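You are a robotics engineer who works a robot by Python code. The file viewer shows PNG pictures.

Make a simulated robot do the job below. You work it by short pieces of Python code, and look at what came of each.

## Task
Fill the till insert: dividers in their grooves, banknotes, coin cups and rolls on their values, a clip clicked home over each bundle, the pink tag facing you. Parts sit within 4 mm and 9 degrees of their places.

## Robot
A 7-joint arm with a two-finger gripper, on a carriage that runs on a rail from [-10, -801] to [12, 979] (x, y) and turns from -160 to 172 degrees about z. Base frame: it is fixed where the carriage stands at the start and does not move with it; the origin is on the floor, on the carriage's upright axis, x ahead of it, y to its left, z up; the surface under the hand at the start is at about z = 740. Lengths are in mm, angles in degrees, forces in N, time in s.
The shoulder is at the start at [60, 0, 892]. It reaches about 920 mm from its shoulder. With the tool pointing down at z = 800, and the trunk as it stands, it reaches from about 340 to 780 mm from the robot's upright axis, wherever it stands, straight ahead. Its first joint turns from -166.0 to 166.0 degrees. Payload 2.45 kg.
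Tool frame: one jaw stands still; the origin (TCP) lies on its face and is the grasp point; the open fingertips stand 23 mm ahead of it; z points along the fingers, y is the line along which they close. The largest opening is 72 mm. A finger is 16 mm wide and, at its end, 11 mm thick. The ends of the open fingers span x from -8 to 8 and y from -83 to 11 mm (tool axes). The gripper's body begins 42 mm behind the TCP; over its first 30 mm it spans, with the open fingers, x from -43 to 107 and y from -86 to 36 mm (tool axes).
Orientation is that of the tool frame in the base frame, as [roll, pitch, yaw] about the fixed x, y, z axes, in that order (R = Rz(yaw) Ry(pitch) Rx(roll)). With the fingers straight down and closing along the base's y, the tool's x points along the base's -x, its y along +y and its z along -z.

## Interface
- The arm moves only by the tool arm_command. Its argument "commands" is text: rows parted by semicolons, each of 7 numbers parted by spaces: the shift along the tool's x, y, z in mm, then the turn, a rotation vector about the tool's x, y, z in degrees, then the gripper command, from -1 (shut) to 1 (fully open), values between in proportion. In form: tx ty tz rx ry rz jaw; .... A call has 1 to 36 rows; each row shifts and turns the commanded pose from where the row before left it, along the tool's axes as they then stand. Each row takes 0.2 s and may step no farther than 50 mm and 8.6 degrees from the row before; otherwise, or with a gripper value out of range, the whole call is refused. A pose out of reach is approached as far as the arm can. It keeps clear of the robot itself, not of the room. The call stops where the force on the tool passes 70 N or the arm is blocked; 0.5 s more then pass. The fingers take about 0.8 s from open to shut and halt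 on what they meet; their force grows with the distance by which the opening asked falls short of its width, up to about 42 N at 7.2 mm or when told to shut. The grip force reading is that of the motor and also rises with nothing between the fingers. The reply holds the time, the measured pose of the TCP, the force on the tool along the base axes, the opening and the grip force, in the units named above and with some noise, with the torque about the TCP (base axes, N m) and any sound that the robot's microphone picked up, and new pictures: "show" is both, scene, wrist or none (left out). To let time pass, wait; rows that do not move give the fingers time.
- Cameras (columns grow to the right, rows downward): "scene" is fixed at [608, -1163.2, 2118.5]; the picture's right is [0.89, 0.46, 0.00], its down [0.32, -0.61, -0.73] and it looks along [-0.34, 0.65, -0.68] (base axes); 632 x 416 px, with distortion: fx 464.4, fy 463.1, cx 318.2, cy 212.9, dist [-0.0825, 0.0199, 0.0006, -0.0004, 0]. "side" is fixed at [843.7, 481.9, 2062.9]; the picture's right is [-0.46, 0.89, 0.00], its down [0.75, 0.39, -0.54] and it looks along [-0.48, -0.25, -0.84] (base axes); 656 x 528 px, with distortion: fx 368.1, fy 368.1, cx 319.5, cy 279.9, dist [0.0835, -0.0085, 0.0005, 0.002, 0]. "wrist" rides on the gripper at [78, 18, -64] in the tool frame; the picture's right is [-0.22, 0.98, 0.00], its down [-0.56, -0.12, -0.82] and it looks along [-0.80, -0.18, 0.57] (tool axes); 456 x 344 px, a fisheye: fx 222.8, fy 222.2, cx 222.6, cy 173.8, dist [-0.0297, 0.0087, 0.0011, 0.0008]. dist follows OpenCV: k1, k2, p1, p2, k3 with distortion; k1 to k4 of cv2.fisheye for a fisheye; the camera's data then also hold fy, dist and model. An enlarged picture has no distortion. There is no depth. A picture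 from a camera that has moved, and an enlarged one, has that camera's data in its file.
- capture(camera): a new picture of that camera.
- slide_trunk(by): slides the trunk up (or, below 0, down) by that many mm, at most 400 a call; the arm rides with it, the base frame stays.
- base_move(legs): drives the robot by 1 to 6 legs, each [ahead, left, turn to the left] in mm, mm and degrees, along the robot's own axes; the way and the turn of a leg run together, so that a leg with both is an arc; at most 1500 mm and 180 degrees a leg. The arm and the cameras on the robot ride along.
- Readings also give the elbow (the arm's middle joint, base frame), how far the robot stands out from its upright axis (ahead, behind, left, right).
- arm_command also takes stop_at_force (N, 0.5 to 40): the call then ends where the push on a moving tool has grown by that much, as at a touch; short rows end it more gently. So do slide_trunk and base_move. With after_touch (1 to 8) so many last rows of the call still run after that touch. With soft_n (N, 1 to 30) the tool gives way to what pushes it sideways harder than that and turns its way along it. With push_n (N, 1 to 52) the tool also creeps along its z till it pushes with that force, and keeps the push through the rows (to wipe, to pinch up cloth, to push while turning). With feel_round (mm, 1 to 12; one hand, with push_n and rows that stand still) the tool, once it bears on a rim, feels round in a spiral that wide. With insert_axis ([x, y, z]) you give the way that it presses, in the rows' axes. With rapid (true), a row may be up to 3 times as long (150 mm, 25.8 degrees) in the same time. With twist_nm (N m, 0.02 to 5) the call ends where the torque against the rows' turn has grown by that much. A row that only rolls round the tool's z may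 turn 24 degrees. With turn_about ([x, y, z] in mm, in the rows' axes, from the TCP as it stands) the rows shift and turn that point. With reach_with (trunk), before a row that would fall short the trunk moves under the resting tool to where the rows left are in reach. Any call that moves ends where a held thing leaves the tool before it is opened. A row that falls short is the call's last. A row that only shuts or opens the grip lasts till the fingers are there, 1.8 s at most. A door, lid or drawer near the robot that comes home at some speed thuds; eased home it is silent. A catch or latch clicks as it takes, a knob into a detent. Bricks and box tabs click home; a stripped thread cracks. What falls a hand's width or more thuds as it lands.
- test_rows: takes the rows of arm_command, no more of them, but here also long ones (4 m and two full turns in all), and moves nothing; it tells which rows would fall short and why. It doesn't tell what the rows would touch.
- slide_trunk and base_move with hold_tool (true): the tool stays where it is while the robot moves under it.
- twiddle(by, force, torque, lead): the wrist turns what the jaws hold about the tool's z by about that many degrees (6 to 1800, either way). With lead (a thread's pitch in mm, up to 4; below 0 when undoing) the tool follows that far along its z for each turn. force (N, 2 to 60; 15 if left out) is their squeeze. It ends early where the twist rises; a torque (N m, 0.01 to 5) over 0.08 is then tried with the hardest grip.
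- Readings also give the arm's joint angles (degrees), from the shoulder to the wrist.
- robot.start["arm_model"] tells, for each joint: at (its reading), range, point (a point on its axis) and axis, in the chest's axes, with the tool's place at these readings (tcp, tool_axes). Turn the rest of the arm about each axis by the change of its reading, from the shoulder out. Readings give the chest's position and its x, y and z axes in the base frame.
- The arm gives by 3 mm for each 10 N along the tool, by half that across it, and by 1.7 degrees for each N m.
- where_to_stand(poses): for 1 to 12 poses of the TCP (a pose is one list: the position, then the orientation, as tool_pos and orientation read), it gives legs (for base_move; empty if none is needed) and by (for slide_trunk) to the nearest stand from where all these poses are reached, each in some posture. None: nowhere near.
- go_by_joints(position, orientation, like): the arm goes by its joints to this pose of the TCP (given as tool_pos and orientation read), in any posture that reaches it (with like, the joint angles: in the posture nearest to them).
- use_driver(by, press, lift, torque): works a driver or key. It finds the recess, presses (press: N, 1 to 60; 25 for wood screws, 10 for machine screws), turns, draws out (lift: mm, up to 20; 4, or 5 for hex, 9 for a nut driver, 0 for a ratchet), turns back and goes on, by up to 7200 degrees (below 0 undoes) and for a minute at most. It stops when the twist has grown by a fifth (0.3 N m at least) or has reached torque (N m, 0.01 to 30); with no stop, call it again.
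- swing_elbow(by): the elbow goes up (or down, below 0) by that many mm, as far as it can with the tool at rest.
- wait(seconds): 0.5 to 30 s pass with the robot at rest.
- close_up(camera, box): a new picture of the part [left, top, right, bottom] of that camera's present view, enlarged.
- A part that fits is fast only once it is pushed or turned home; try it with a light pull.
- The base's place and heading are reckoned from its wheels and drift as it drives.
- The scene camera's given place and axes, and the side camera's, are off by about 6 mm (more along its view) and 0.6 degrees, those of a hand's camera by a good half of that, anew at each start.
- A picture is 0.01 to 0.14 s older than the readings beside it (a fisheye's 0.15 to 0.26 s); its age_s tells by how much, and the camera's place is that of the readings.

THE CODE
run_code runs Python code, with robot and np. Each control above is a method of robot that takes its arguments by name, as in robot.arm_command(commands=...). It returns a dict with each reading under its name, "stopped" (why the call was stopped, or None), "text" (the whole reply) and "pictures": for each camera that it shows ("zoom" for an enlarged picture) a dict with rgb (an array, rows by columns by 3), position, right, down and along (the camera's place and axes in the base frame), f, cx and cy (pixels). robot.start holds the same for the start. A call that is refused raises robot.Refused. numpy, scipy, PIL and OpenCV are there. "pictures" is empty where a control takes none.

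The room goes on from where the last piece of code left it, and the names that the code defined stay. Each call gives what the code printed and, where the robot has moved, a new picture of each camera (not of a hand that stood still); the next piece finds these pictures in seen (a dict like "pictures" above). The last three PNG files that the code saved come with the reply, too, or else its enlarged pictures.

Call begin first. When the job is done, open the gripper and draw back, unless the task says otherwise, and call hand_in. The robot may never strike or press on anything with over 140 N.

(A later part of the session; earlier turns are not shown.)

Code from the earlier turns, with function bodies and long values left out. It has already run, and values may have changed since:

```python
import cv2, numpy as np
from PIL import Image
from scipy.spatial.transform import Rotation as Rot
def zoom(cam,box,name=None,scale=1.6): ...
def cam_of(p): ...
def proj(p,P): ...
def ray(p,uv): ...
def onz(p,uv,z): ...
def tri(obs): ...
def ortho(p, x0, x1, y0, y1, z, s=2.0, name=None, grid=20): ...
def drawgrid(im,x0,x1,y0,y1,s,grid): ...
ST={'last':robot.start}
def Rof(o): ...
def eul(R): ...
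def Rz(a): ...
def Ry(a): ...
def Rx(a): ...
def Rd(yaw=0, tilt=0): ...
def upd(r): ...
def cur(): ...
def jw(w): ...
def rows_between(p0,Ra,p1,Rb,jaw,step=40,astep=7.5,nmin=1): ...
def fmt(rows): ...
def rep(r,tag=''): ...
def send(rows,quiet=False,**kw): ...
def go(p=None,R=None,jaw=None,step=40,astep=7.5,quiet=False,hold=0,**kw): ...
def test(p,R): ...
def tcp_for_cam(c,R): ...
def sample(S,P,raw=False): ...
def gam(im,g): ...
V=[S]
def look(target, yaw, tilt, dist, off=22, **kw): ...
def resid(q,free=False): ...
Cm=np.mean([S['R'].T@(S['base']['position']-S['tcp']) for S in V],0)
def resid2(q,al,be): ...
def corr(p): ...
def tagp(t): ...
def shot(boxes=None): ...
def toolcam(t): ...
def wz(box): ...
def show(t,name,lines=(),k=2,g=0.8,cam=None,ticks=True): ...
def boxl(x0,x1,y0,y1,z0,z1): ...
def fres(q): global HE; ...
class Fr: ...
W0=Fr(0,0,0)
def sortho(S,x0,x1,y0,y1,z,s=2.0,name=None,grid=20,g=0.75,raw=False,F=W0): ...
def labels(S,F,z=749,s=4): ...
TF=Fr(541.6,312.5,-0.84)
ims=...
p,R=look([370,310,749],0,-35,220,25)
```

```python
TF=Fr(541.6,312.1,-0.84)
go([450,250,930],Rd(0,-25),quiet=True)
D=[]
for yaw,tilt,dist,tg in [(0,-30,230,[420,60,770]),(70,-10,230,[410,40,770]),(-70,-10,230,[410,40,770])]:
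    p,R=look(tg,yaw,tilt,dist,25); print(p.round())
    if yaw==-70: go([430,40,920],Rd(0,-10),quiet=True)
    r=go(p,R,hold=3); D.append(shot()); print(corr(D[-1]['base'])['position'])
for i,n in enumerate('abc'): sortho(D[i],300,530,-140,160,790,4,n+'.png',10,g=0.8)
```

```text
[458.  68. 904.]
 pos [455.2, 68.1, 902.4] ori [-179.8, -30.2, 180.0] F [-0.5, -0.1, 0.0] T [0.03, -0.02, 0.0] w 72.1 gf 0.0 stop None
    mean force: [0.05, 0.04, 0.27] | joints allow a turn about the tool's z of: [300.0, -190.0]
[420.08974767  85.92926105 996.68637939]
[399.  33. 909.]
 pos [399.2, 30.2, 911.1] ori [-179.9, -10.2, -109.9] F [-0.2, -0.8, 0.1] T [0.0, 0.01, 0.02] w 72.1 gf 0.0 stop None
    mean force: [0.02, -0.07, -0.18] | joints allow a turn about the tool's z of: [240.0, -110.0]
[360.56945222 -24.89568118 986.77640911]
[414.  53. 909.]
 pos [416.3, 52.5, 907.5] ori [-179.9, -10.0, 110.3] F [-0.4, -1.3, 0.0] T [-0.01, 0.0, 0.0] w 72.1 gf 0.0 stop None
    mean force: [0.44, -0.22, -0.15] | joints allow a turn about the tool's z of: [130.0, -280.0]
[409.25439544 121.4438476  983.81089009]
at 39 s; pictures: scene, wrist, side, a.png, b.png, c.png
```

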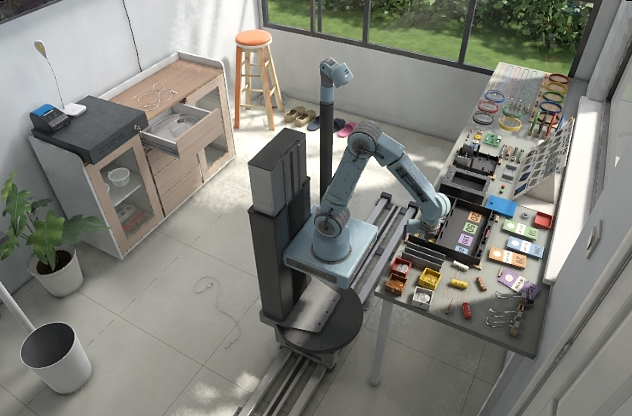

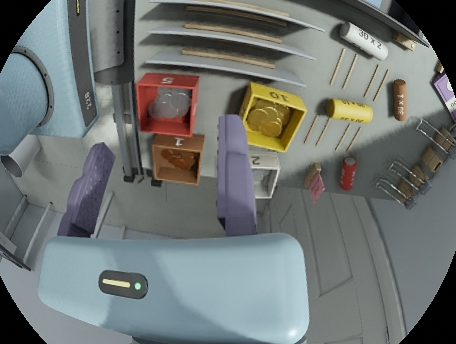

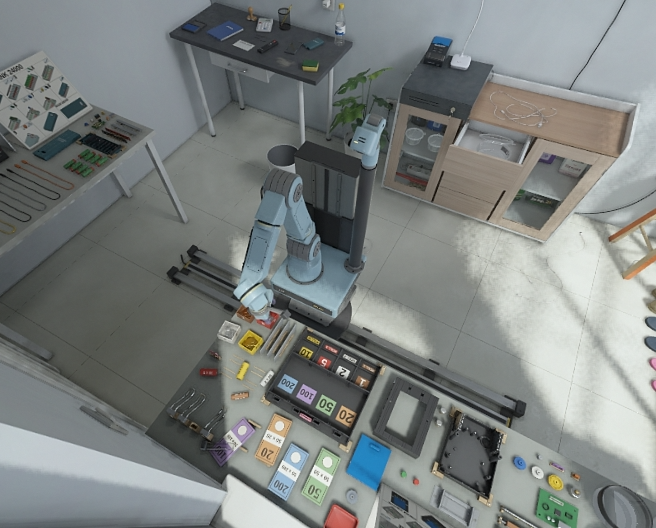

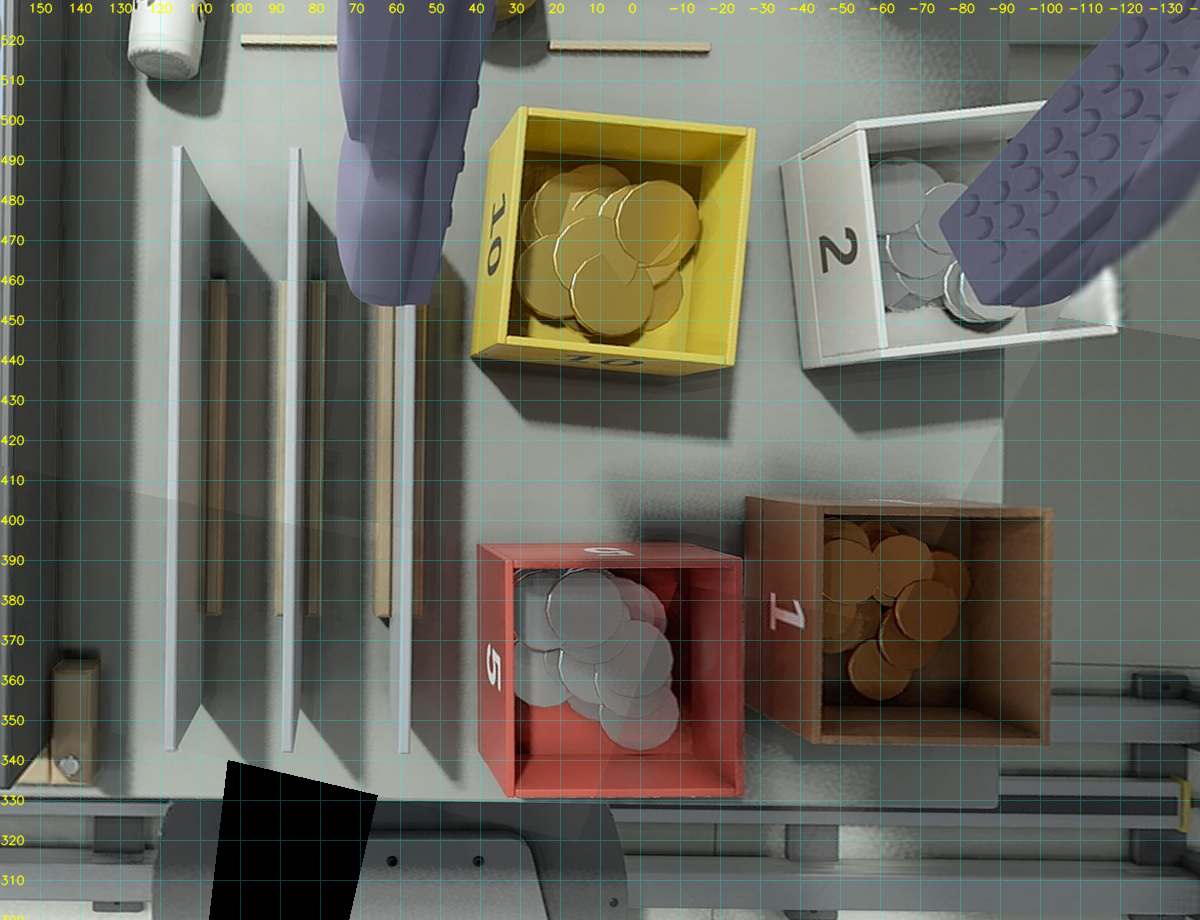

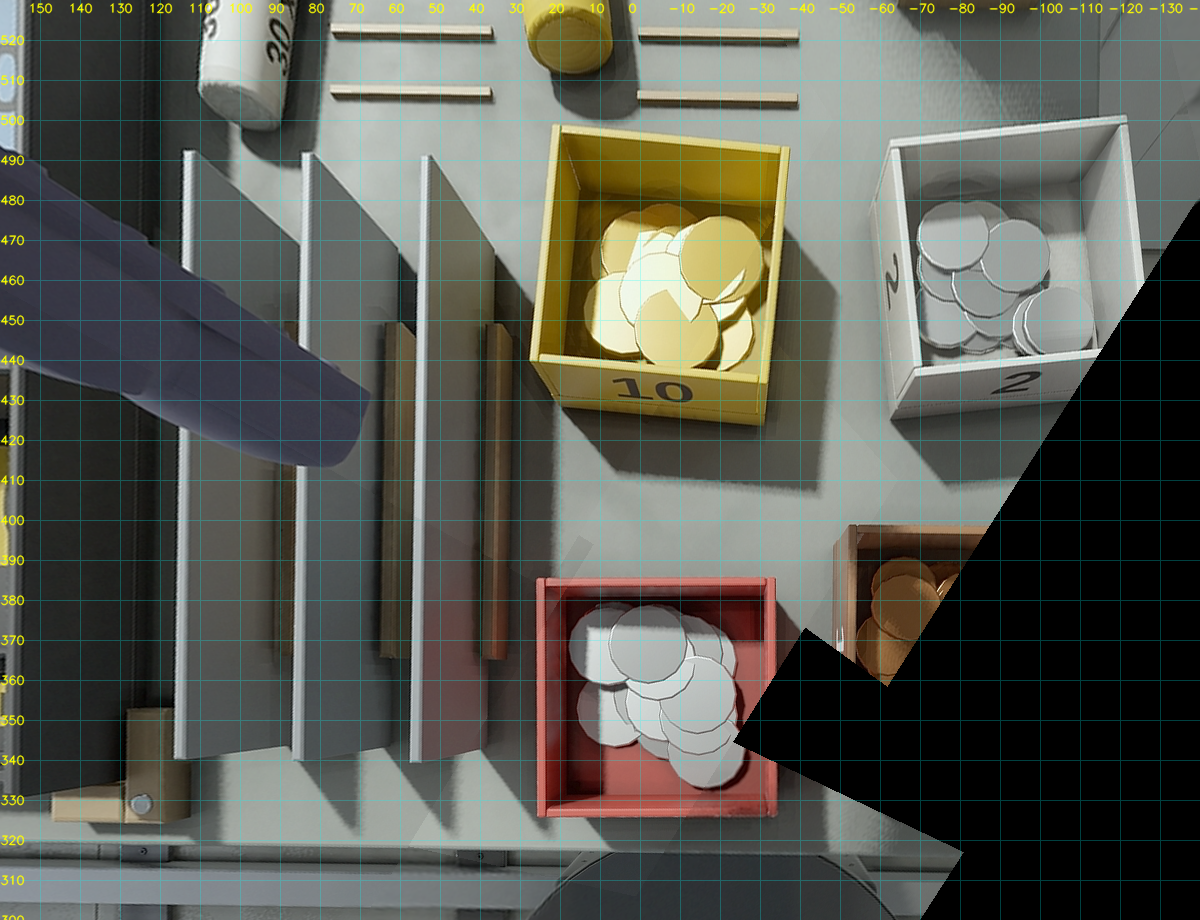

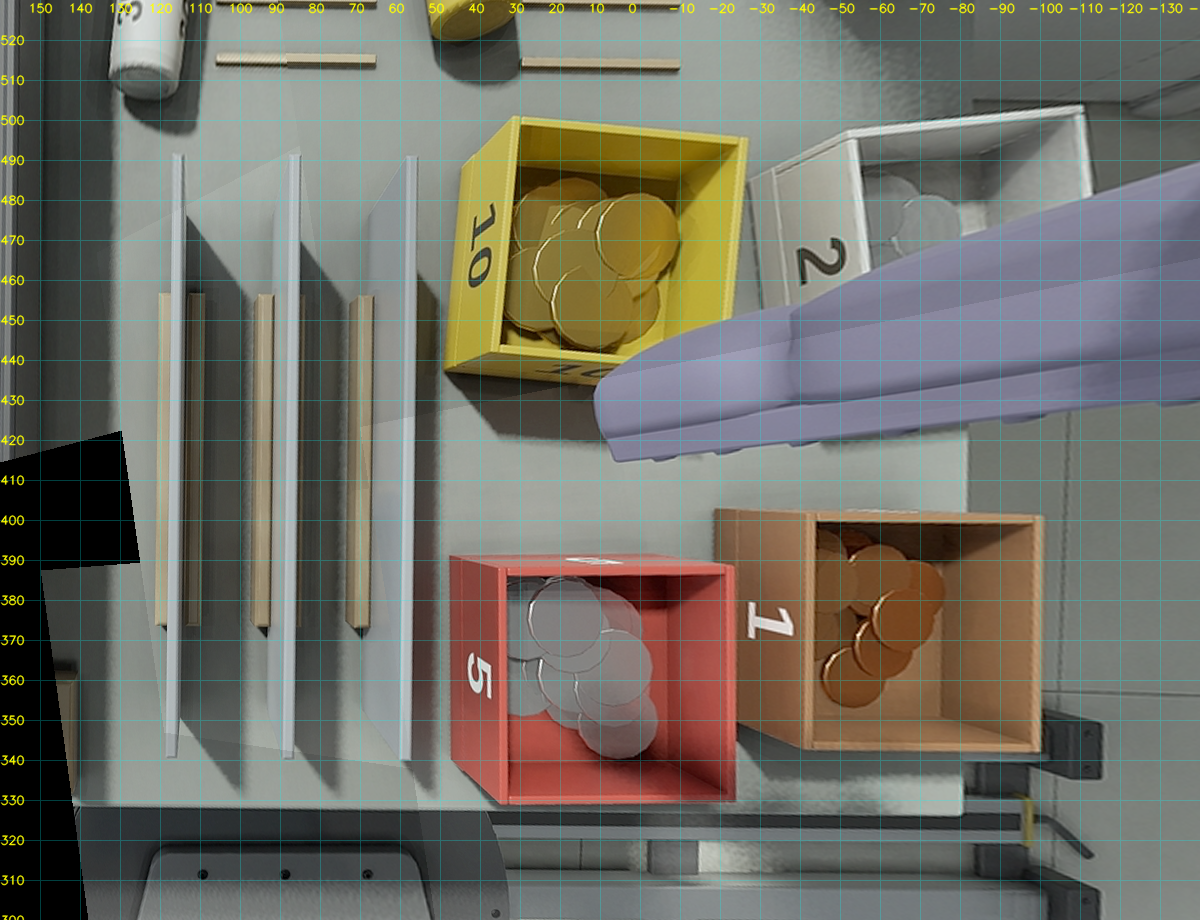

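```python
def trio(obs,x1,y1,z,s,F=W0):
    A=np.zeros((3,3)); b=np.zeros(3); L=[]
    for S,(px,py) in obs:
        P=F.w([x1-py/s,y1-px/s,z]); c=corr(S['base'])['position']; d=(P-c)/np.linalg.norm(P-c)
        M=np.eye(3)-np.outer(d,d); A+=M; b+=M@c; L.append((c,d))
    X=np.linalg.solve(A,b)
    return F.l(X).round(1),np.round([np.linalg.norm(np.cross(X-c,d)) for c,d in L],1)
def T3(n,*pts): print(n,*trio([(S,p) for S,p in zip(D,pts) if p],530,160,790,4))
T3('d1 far',(178,146),(190,151),(178,153)); T3('d1 near',(171,751),(180,759),(171,757))
T3('d2 far',(295,148),(308,153),(294,154)); T3('d2 near',(288,752),(299,760),(288,758))
T3('d3 far',None,(427,156),(412,156)); T3('d3 near',(404,753),(416,762),(405,759))
T3('y1',(521,107),(554,125),(514,117));T3('y2',(756,129),(790,148),(748,138));T3('y3',(734,366),(770,385),None);T3('y4',(499,343),(531,361),(491,352))
T3('r1',(507,561),(537,578),(499,567));T3('r2',(743,559),(776,577),(735,564));T3('r3',(744,797),(777,816),(736,802));T3('r4',(508,797),(538,816),(501,804))
T3('b1',(816,505),(849,525),(808,513));T3('b2',(1053,508),None,(1044,516));T3('b3',(1050,745),None,(1041,753));T3('b4',(814,742),None,(805,750))
T3('w1',(858,122),(890,141),(848,131));T3('w2',None,(1127,116),(1084,105));T3('w4',(881,356),(914,376),None)
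T3('ybot',(471,356),None,(444,371)); T3('rbot',(477,544),None,(450,555))
```

```text
d1 far [494.6 115.6 785.7] [0.6 0.5 0.9]
d1 near [340.1 117.5 786.4] [0.8 0.2 0.7]
d2 far [494.4  85.8 785.2] [0.5 0.5 0.8]
d2 near [339.7  87.7 785.8] [0.8 0.1 0.7]
d3 far [493.6  55.2 785.2] [0.5 0.5]
d3 near [339.2  57.9 785.5] [0.9 0.2 0.7]
y1 [508.5  25.1 775.5] [0.9 0.4 1. ]
y2 [503.  -38.3 774.7] [0.9 0.3 0.9]
y3 [440.2 -33.1 772.1] [0.2 0.2]
y4 [445.3  31.2 775.5] [0.8 0.3 0.9]
r1 [387.2  29.4 776.1] [0.6 0.1 0.6]
r2 [387.7 -34.6 774.8] [0.6 0.1 0.5]
r3 [323.5 -34.9 774.6] [0.7 0.2 0.5]
r4 [323.8  29.  776.1] [0.9 0.3 0.7]
b1 [401.8 -54.3 774.6] [0.9 0.1 0.8]
b2 [ 401.2 -114.9  777.6] [0.8 0.8]
b3 [ 338.  -114.9  776.8] [0.8 0.8]
b4 [338.7 -52.2 776.6] [0.8 0.8]
w1 [504.8 -65.2 774.9] [0.7 0.2 0.7]
w2 [ 511.2 -128.8  775.3] [0.3 0.3]
w4 [442.7 -72.4 772.8] [0.1 0.1]
ybot [444.6  32.6 745.6] [0.9 0.9]
rbot [387.9  31.1 746.6] [0.7 0.7]
at 39 s; pictures: none, as the robot has not moved
```

```python
go([480,40,930],Rd(0,-5),quiet=True)
C=[]
for yaw,tilt,dist,tg in [(0,-5,200,[790,40,770]),(50,-5,200,[790,50,770]),(-45,-5,200,[790,50,770])]:
    p,R=look(tg,yaw,tilt,dist,22); print(p.round()); test(p,R)
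```

```text
[771.  46. 876.]
would fall short: row 3 (row 3: the arm is stretched; short by 13.0 mm and 0.0 degrees; the last pose is in reach with the trunk moved by 100.0 mm; with reach_with the robot looks for a place from which the rows are in reach)
[773.  39. 876.]
would fall short: row 3 (row 3: the arm is stretched; short by 10.0 mm and 2.0 degrees; the last pose is in reach with the trunk moved by 50.0 mm; with reach_with the robot looks for a place from which the rows are in reach)
[781.  68. 876.]
would fall short: row 4 (row 4: the arm is stretched; short by 20.0 mm and 3.0 degrees; the last pose is in reach with the trunk moved by 150.0 mm; with reach_with the robot looks for a place from which the rows are in reach)
at 41 s; pictures: scene, wrist, side
```

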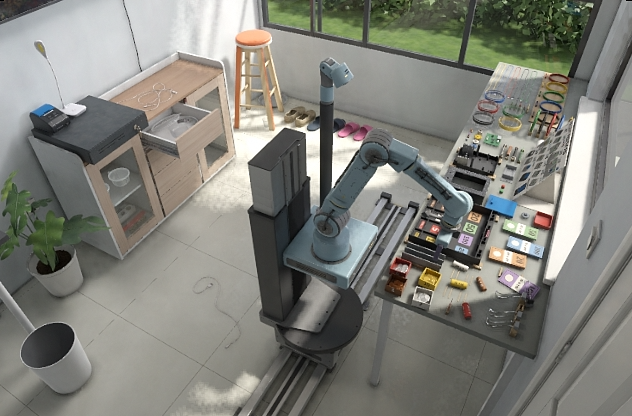

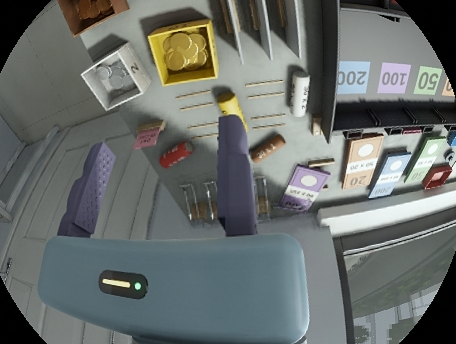

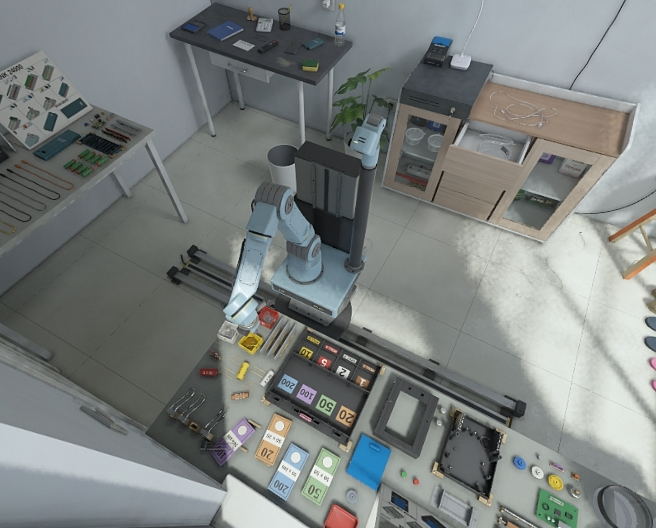

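```python
C=[]
for yaw,tilt,dist,tg in [(0,8,200,[800,55,770]),(50,5,200,[800,55,770]),(-45,8,200,[790,55,770])]:
    p,R=look(tg,yaw,tilt,dist,24); print(p.round())
    r=go(p,R,hold=3); C.append(shot([[60,0,200,140],[150,20,240,110],[220,20,310,110],[260,0,400,140],[100,70,240,210],[220,70,360,210]])); print(corr(C[-1]['base'])['position'])
for i,n in enumerate('abc'): sortho(C[i],690,890,-120,200,770,4,n+'.png',10,g=0.65)
```

```text
[763.  60. 873.]
 pos [760.0, 61.4, 873.4] ori [179.5, 7.8, 180.0] F [0.6, -0.3, 0.4] T [0.04, -0.02, -0.02] w 72.1 gf 0.0 stop None
    mean force: [0.68, -0.02, 0.2] | joints allow a turn about the tool's z of: [230.0, -170.0]
[674.34508294  78.18802715 925.27078942]
[775.  34. 875.]
 pos [776.7, 35.1, 873.9] ori [-179.4, 4.7, -130.0] F [0.3, -0.2, -0.2] T [0.0, -0.02, -0.02] w 72.1 gf 0.0 stop None
    mean force: [0.14, -0.31, 0.59] | joints allow a turn about the tool's z of: [260.0, -100.0]
[709.2275345  -17.02150371 930.15408433]
[767.  85. 873.]
 pos [767.5, 83.2, 872.8] ori [179.6, 7.7, 135.2] F [1.0, -0.9, 0.3] T [-0.02, 0.02, -0.01] w 72.1 gf 0.1 stop None
    mean force: [-0.13, 0.14, 0.24] | joints allow a turn about the tool's z of: [160.0, -200.0]
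[719.53317149 156.81881318 924.88194303]
at 49 s; pictures: scene, wrist, side, a.png, b.png, c.png
```

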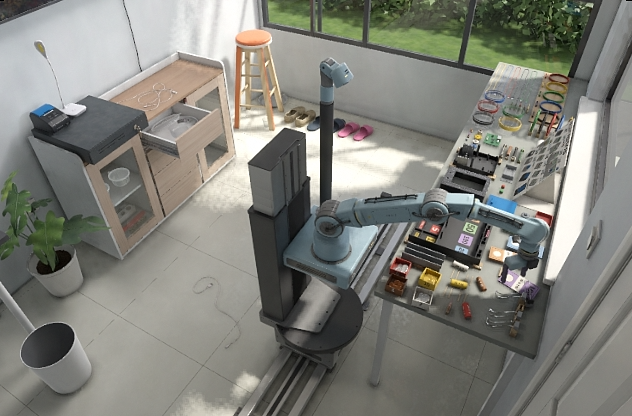

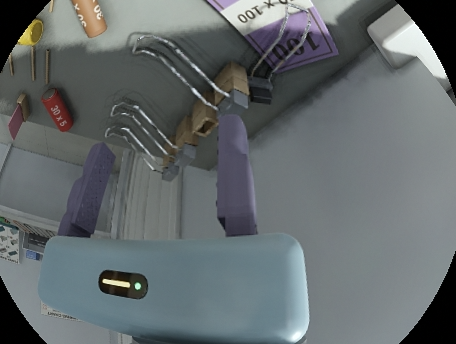

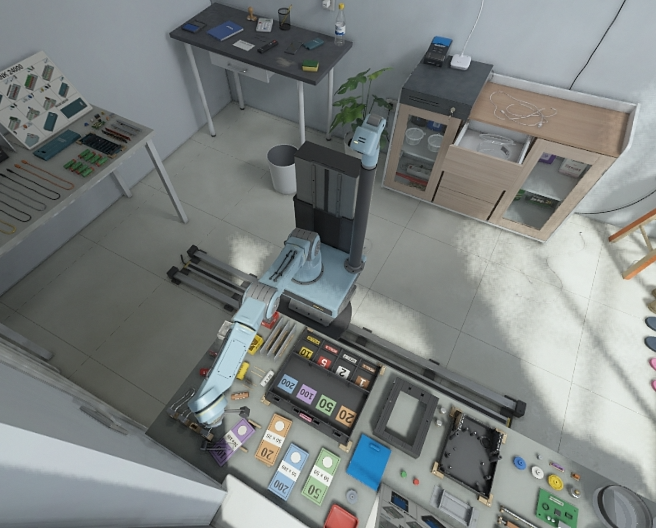

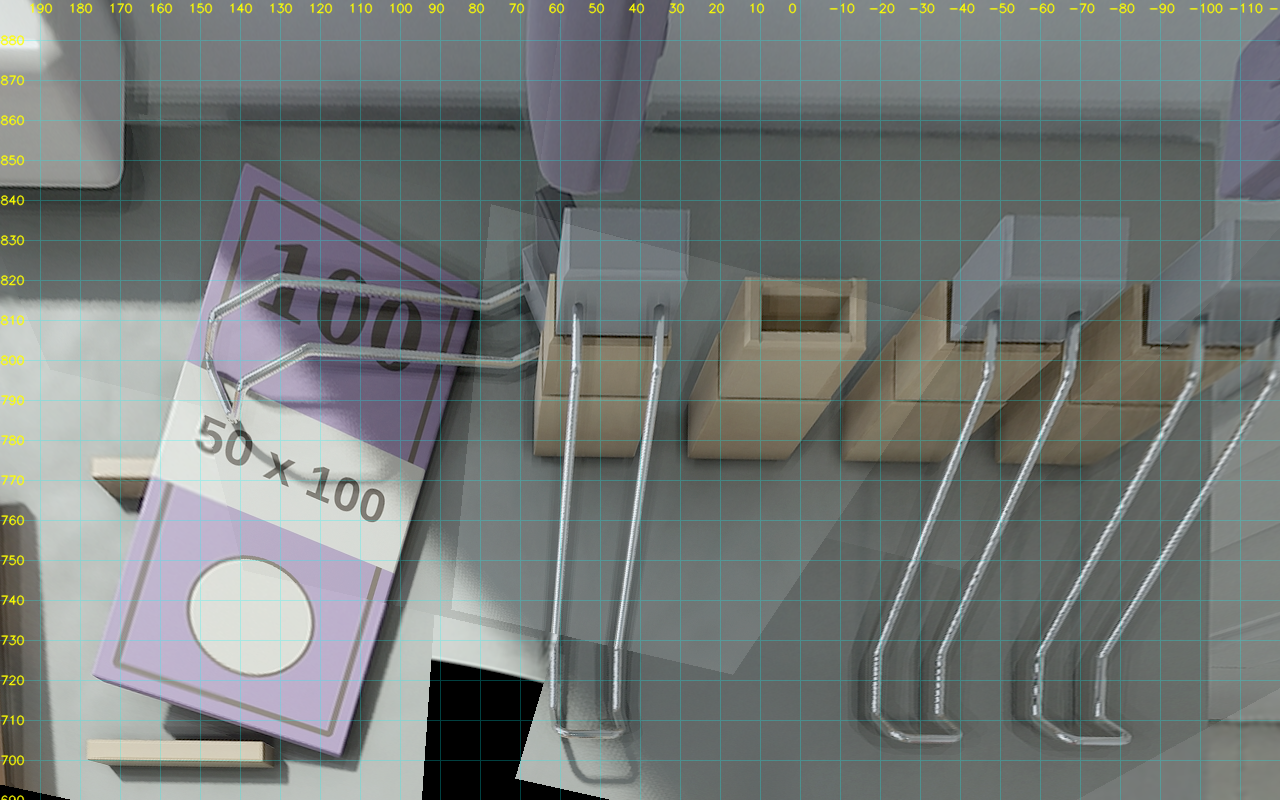

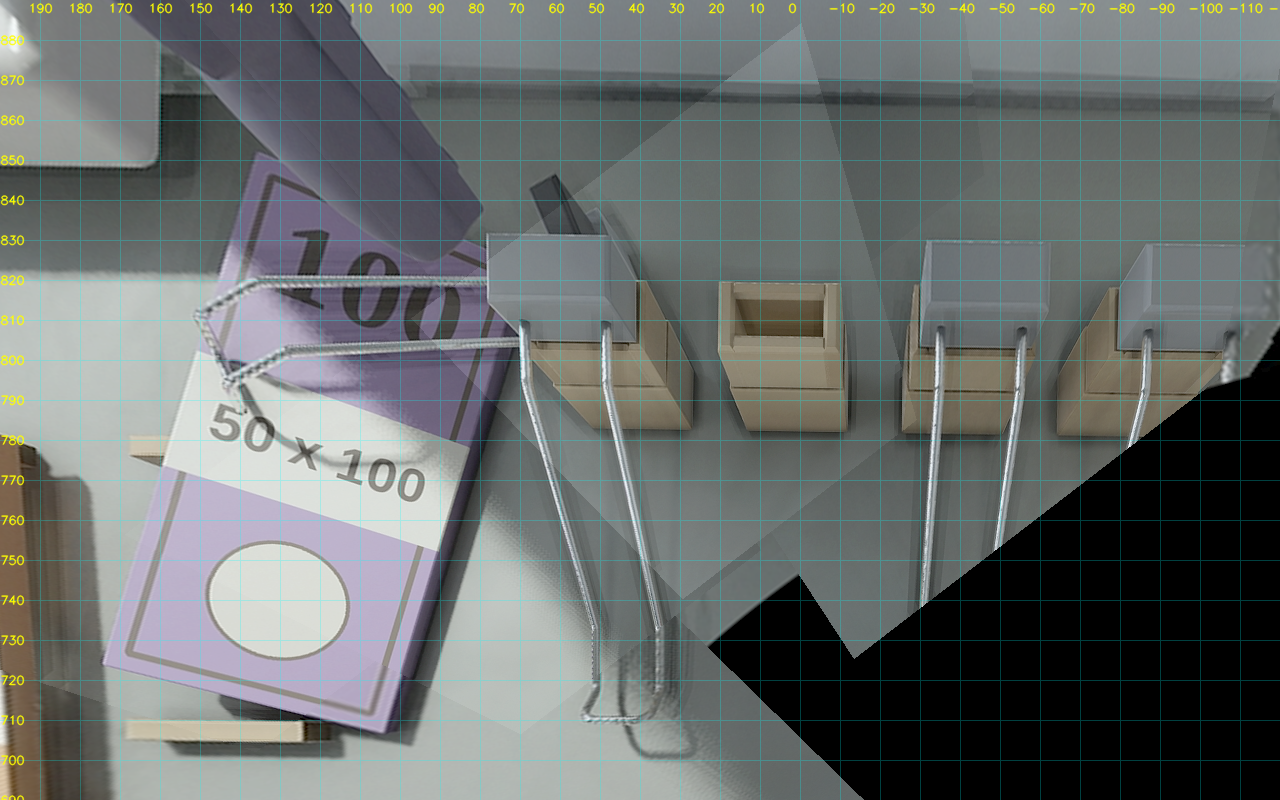

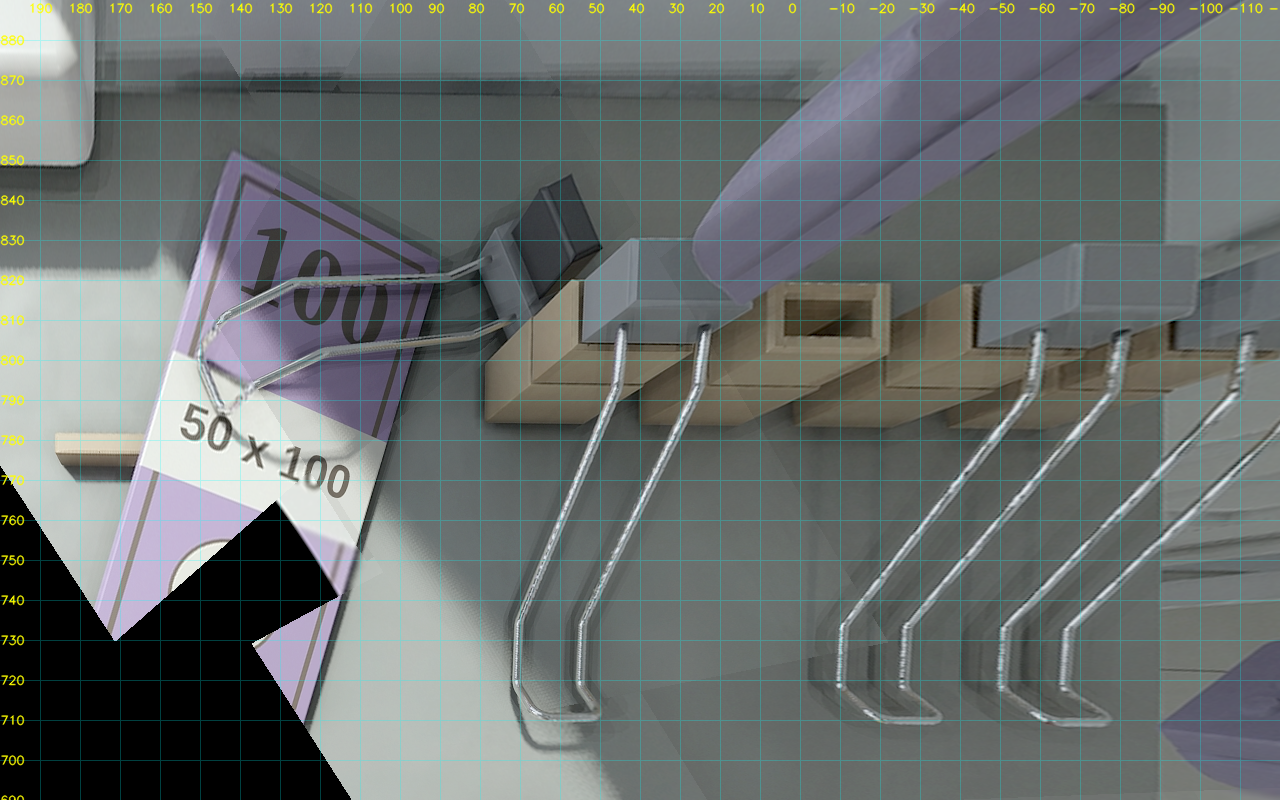

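```python
def T3(n,*pts): print(n,*trio([(S,p) for S,p in zip(C,pts) if p],890,200,770,4))
T3('A top FL',(560,270),(487,294),(638,301));T3('A top FR',(687,272),(606,294),None);T3('A top BL',(564,209),(487,234),(638,239));T3('A top BR',(689,211),(607,235),None)
T3('A bot FL',(556,335),None,(583,343)); T3('A bot FR',(671,337),(637,343),None)
T3('C top FL',(1004,280),(924,302),(1077,306));T3('C top BL',(1004,216),(927,241),(1077,245));T3('C top FR',(1131,281),(1049,303),(1199,307))
T3('hole FL',(745,346),(718,350),(767,351));T3('hole BR',(866,280),(839,283),(890,283));T3('hole BL',(745,279),(719,282),(767,283))
T3('postA foot FL',(534,456),None,(485,423)); T3('postA foot FR',(636,457),(693,429),(585,424))
T3('wire root',(578,311),(524,325),(624,328));T3('wire k1',(576,370),(526,381),(619,385));T3('wire k2',(554,645),(595,628),(517,626));T3('wire k3',(554,707),(596,685),(517,683));T3('wire tip',(560,733),(586,718),(540,717))
T3('100 BL',(246,163),(256,152),(233,151));T3('100 FL',(93,675),(103,663),None);T3('100 FR',(341,756),(385,733),None);T3('100 BR',(481,289),None,(441,264))
T3('band BL',(186,360),(197,351),(173,350));T3('band FL',(152,476),(163,465),(140,464));T3('band BR',(425,470),(470,449),(387,441));T3('band FR',(392,572),(438,551),(356,547))
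T3('stick top',(92,459),(130,437),(55,433));T3('stick2',(87,740),(126,720),None)
T3('peg top a',None,(555,174),(571,175));T3('peg top b',(536,191),(530,188),(543,189))
T3('L wire k2a',(278,279),(256,282),(292,285));T3('L wire k2b',(308,350),(289,351),(324,355));T3('L wire k3a',(213,317),(200,314),(222,320));T3('L k1a',(489,304),None,(448,277));T3('L k1b',(515,362),None,(473,338))
T3('sill',(124,180),(160,160),(94,158))
t=wz([225,50,295,120]); show(t,'a.png',g=0.6)
```

```text
A top FL [797.5  62.2 797.5] [1.3 0.6 0.8]
A top FR [797.4  37.  797. ] [0.8 0.8]
A top BL [810.   61.9 797.5] [1.  0.4 0.6]
A top BR [809.5  36.7 797.4] [0.7 0.7]
A bot FL [797.7  62.  780.9] [0.6 0.6]
A bot FR [796.2  36.  782.3] [0.7 0.7]
C top FL [796.2 -28.9 797.1] [1.2 0.5 0.8]
C top BL [809.3 -29.3 796.8] [0.8 0.3 0.6]
C top FR [796.3 -55.2 796.6] [1.2 0.6 0.7]
hole FL [796.5  17.9 779.8] [0.9 0.4 0.5]
hole BR [812.1 -10.5 779.9] [1.  0.4 0.7]
hole BL [812.5  17.7 779.5] [0.9 0.5 0.5]
postA foot FL [796.3  64.  740. ] [0.6 0.6]
postA foot FR [795.7  34.3 740.8] [0.9 0.5 0.4]
wire root [796.4  58.3 789.2] [0.9 0.4 0.6]
wire k1 [784.6  58.5 787.9] [1.  0.6 0.5]
wire k2 [735.6  59.6 750.2] [0.2 0.3 0.4]
wire k3 [719.2  59.4 749.5] [0.8 0.8 0.1]
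wire tip [710.   58.5 758.5] [0.8 0.6 0.3]
100 BL [856.9 141.2 764.1] [0.7 0.4 0.3]
100 FL [724.1 181.5 763.3] [0.9 0.9]
100 FR [705.7 120.4 747.4] [0.8 0.8]
100 BR [839.3  79.9 746.9] [0.2 0.2]
band BL [805.5 156.8 763.9] [0.5 0.3 0.2]
band FL [775.8 165.5 763.9] [0.8 0.5 0.4]
band BR [787.3  96.  748. ] [0.8 0.2 0.9]
band FR [757.7 105.  748.4] [0.7 0.3 0.4]
stick top [789.4 190.2 749.8] [0.8 0.5 0.5]
stick2 [709.6 191.8 749.5] [0.6 0.6]
peg top a [843.4  59.5 773.5] [0. 0.]
peg top b [840.5  66.  772.5] [0.6 0.4 0.3]
L wire k2a [813.9 128.4 777.4] [0.5 0.5 0.1]
L wire k2b [797.4 120.9 777.2] [0.6 0.6 0.2]
L wire k3a [807.8 145.  774.3] [0.6 0.8 0.3]
L k1a [836.1  77.5 745.9] [0.4 0.4]
L k1b [818.7  70.2 746.1] [0. 0.]
sill [864.8 179.  752.7] [0.6 0.3 0.4]
at 49 s; pictures: a.png
```

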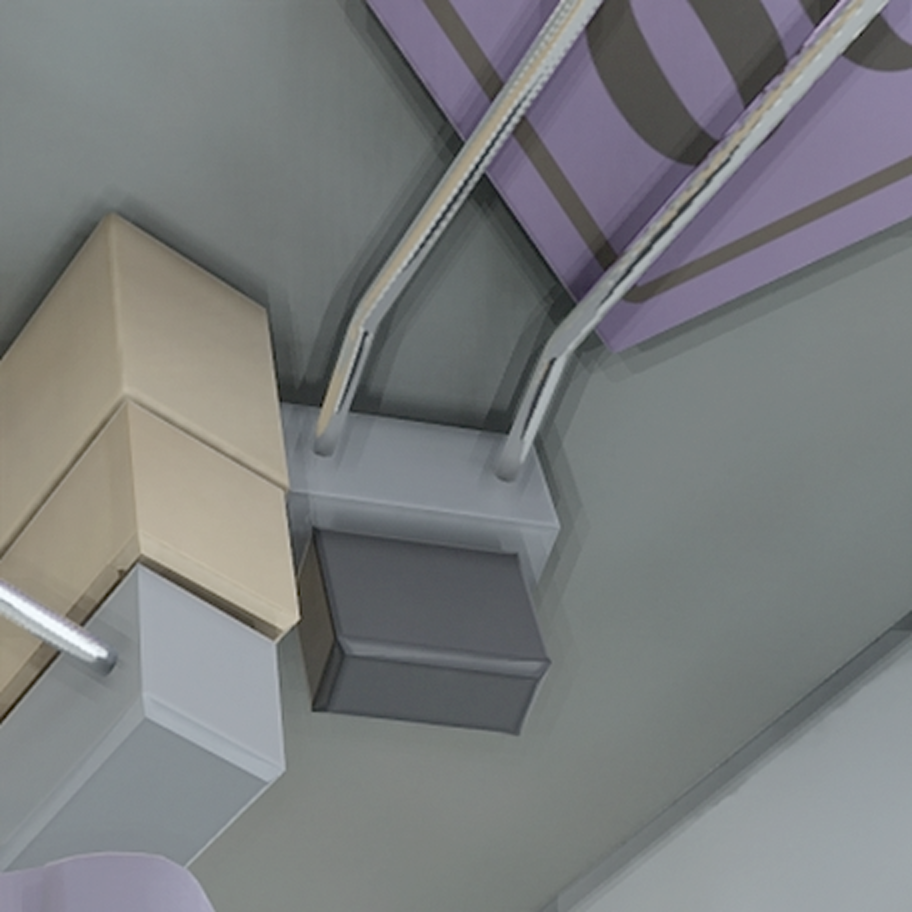

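```python
def fine(p,R,jaw=None,n=3,tol=0.35,**kw):
    r=go(p,R,jaw,quiet=True,hold=1,**kw)
    for i in range(n):
        if r['stopped']: break
        q,Q=cur()
        if np.linalg.norm(q-p)<tol and np.linalg.norm(Rot.from_matrix(Q.T@R).as_rotvec(degrees=True))<0.15: break
        r=go(p,R,jaw,quiet=True,hold=1)
    rep(r); return r
go([600,80,920],Rd(0,0),quiet=True)
Rdv=Rd(-0.8)
go([417,120,880],Rdv,jw(12),quiet=True)
r=fine(np.array([417.3,121.5,822]),Rdv)
S=shot([[150,0,300,150],[190,90,270,170]])
sortho(S,350,510,40,150,786,6,'a.png',10)
show(S['tiles'][1],'b.png',[[(494.6,115.6,786),(340.1,117.5,786)]])
```

```text
pos [417.9, 121.5, 823.3] ori [-179.8, -0.1, 179.2] F [0.1, 0.2, 0.1] T [0.0, 0.03, -0.01] w 11.5 gf 0.0 stop None
    joints allow a turn about the tool's z of: [300.0, -230.0]
at 55 s; pictures: scene, wrist, side, a.png, b.png
```

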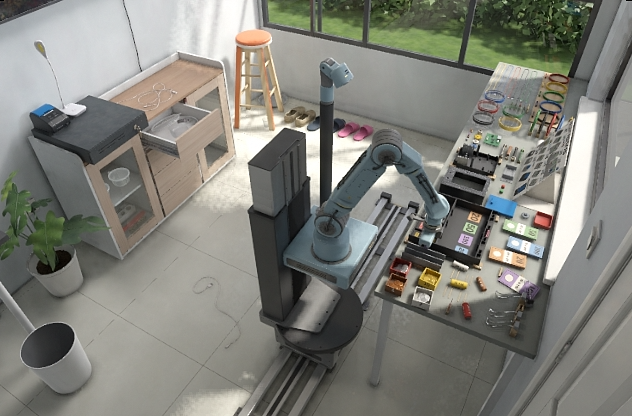

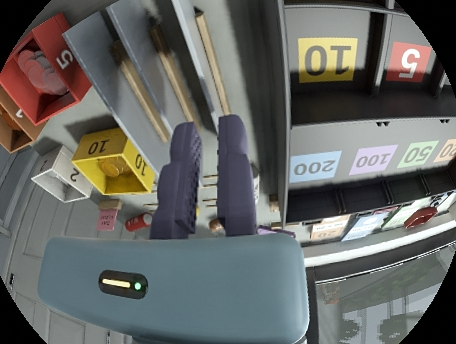

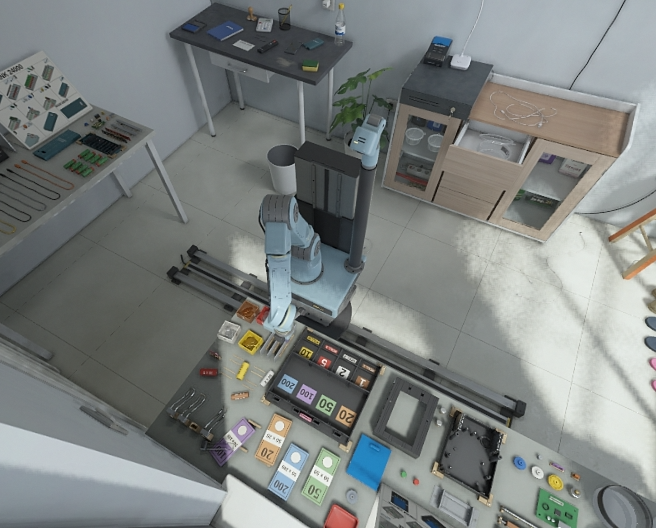

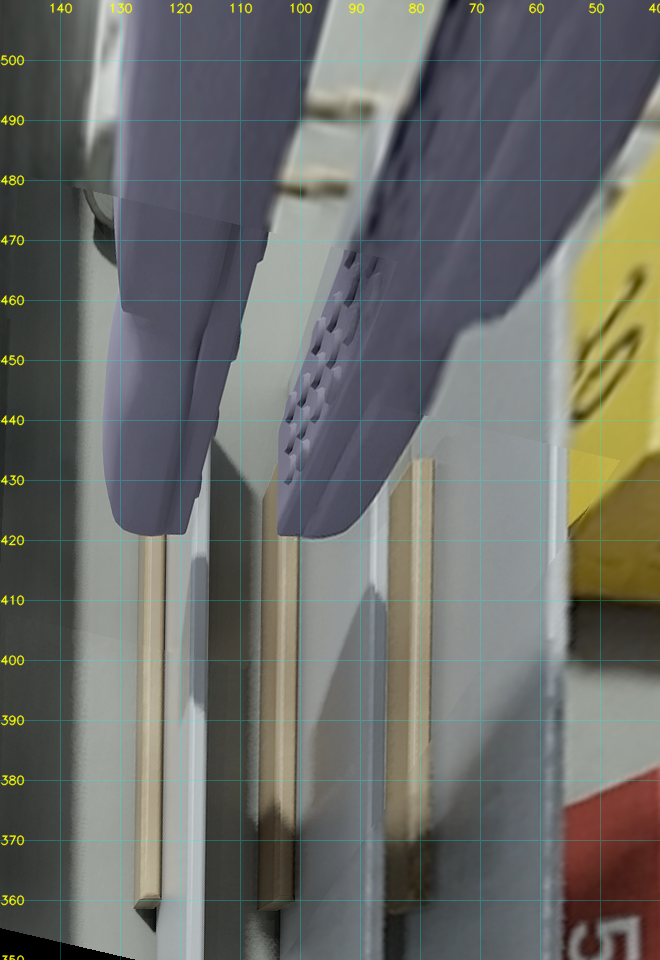

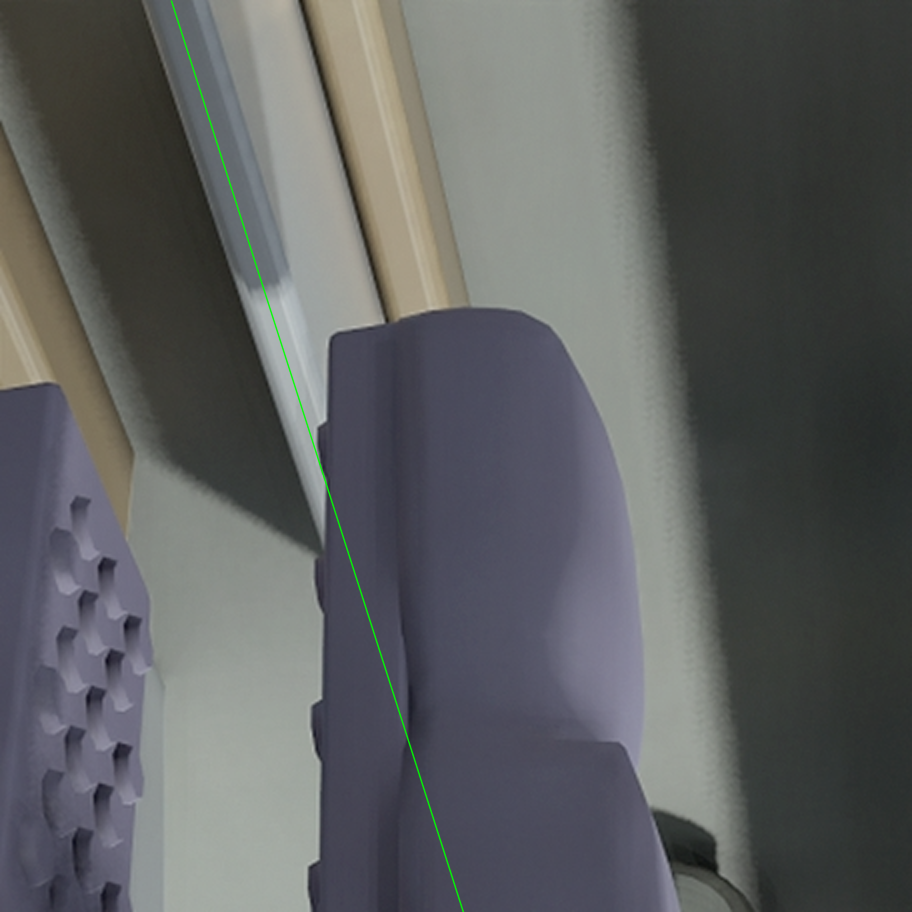

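```python
j=ST['jaw']
for row in [[0,0,0],[0,0,0],[0,0,1],[0,0,1],[0,0,-1],[0,0,-1],[0,.5,0],[0,.5,0],[0,-.5,0],[0,-.5,0],[1,0,0],[-1,0,0]]:
    r=send([row+[0,0,0,j],[0]*6+[j]],True); b=robot.capture(camera='wrist')['pictures']['wrist']
    p,R=cur()
    print(row,r['tool_pos'],r['orientation'],(b['position']-R@Cm).round(1),r['time_s'])
```

```text
[0, 0, 0] [418.0, 121.6, 823.3] [-179.8, -0.1, 179.2] [416.4 121.9 822.4] 55.8
[0, 0, 0] [417.9, 121.5, 823.3] [-179.8, -0.1, 179.2] [416.4 121.9 822.4] 56.3
[0, 0, 1] [416.7, 121.2, 822.1] [-179.8, -0.1, 179.2] [415.6 121.9 822.2] 56.8
[0, 0, 1] [416.6, 121.7, 820.2] [-179.8, -0.1, 179.2] [415.7 121.9 821.8] 57.3
[0, 0, -1] [415.2, 121.3, 821.0] [-179.9, -0.1, 179.3] [416.  123.  821.8] 57.8
[0, 0, -1] [415.7, 120.7, 822.6] [-179.9, -0.1, 179.3] [417.9 121.8 821.7] 58.3
[0, 0.5, 0] [417.8, 122.3, 823.2] [-179.9, -0.1, 179.3] [416.8 122.6 823.4] 58.8
[0, 0.5, 0] [417.8, 122.3, 823.1] [-179.8, -0.1, 179.2] [416.7 122.4 823.4] 59.3
[0, -0.5, 0] [417.3, 122.0, 823.6] [-179.8, -0.1, 179.2] [416.3 122.1 823.9] 60.0
[0, -0.5, 0] [417.3, 122.1, 823.6] [-179.8, -0.1, 179.2] [416.3 122.1 824. ] 60.5
[1, 0, 0] [415.9, 121.4, 822.5] [-179.8, -0.1, 179.2] [415.5 121.9 824.9] 61.0
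[-1, 0, 0] [416.0, 121.4, 822.5] [-179.8, -0.1, 179.2] [415.5 121.9 825. ] 61.5
at 62 s; pictures: scene, wrist, side
```

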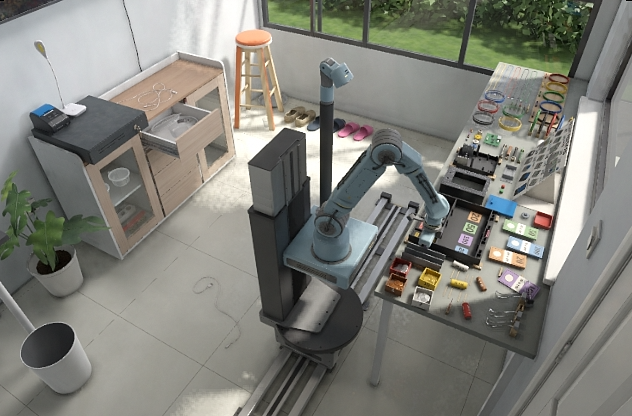

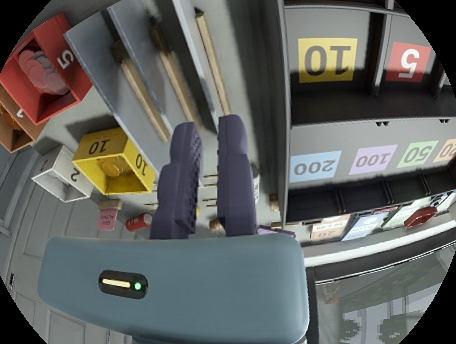

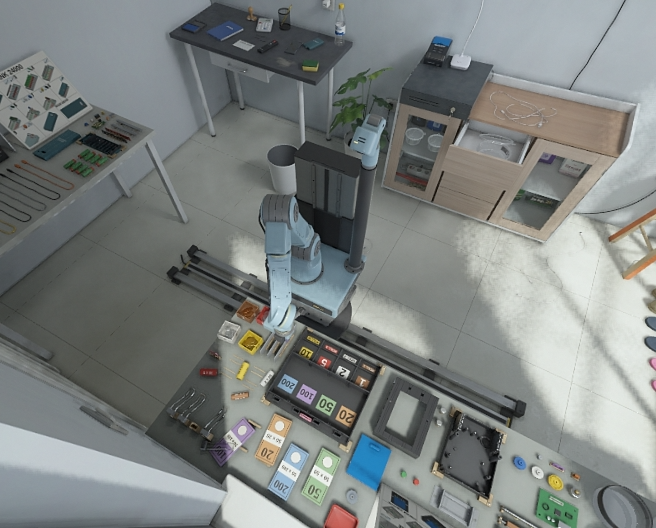

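```python
box=[295,30,365,100]
t0=wz(box); c0=corr(t0)
def gr(t): return cv2.cvtColor(t['rgb'],cv2.COLOR_RGB2GRAY).astype(np.float32)
G0=gr(t0); T=G0[130:330,130:330]
P0=onz(c0,(229.5,229.5),749)
for row in [[0,.5,0],[0,.5,0],[0,-.5,0],[0,-.5,0],[1,0,0],[1,0,0],[-1,0,0],[-1,0,0],[0,0,1],[0,0,-1]]:
    r=send([row+[0,0,0,j],[0]*6+[j],[0]*6+[j]],True); t=wz(box)
    c=cv2.matchTemplate(gr(t),T,cv2.TM_CCOEFF_NORMED); _,mx,_,(a,b)=cv2.minMaxLoc(c)
    da=0.5*(c[b,a-1]-c[b,a+1])/(c[b,a-1]-2*c[b,a]+c[b,a+1]); db=0.5*(c[b-1,a]-c[b+1,a])/(c[b-1,a]-2*c[b,a]+c[b+1,a])
    print(row,(P0-onz(c0,(a+da+99.5,b+db+99.5),749)).round(2),r['tool_pos'])
```

```text
[0, 0.5, 0] [0.51 1.57 0.  ] [415.8, 121.8, 822.7]
[0, 0.5, 0] [0.34 0.83 0.  ] [415.7, 121.8, 822.8]
[0, -0.5, 0] [0.33 0.82 0.  ] [415.7, 121.8, 822.7]
[0, -0.5, 0] [0.34 0.83 0.  ] [415.7, 121.8, 822.7]
[1, 0, 0] [-0.79  0.35  0.  ] [415.6, 121.5, 823.0]
[1, 0, 0] [-0.58  0.38  0.  ] [415.7, 121.5, 823.1]
[-1, 0, 0] [-0.59  0.43  0.  ] [415.7, 121.5, 823.1]
[-1, 0, 0] [-0.6   0.43  0.  ] [415.7, 121.5, 823.0]
[0, 0, 1] [0.51 0.92 0.  ] [416.7, 122.3, 823.6]
[0, 0, -1] [0.56 1.12 0.  ] [416.5, 122.2, 823.5]
at 69 s; pictures: scene, wrist, side, 204_zoom.png, 206_zoom.png, 208_zoom.png
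```

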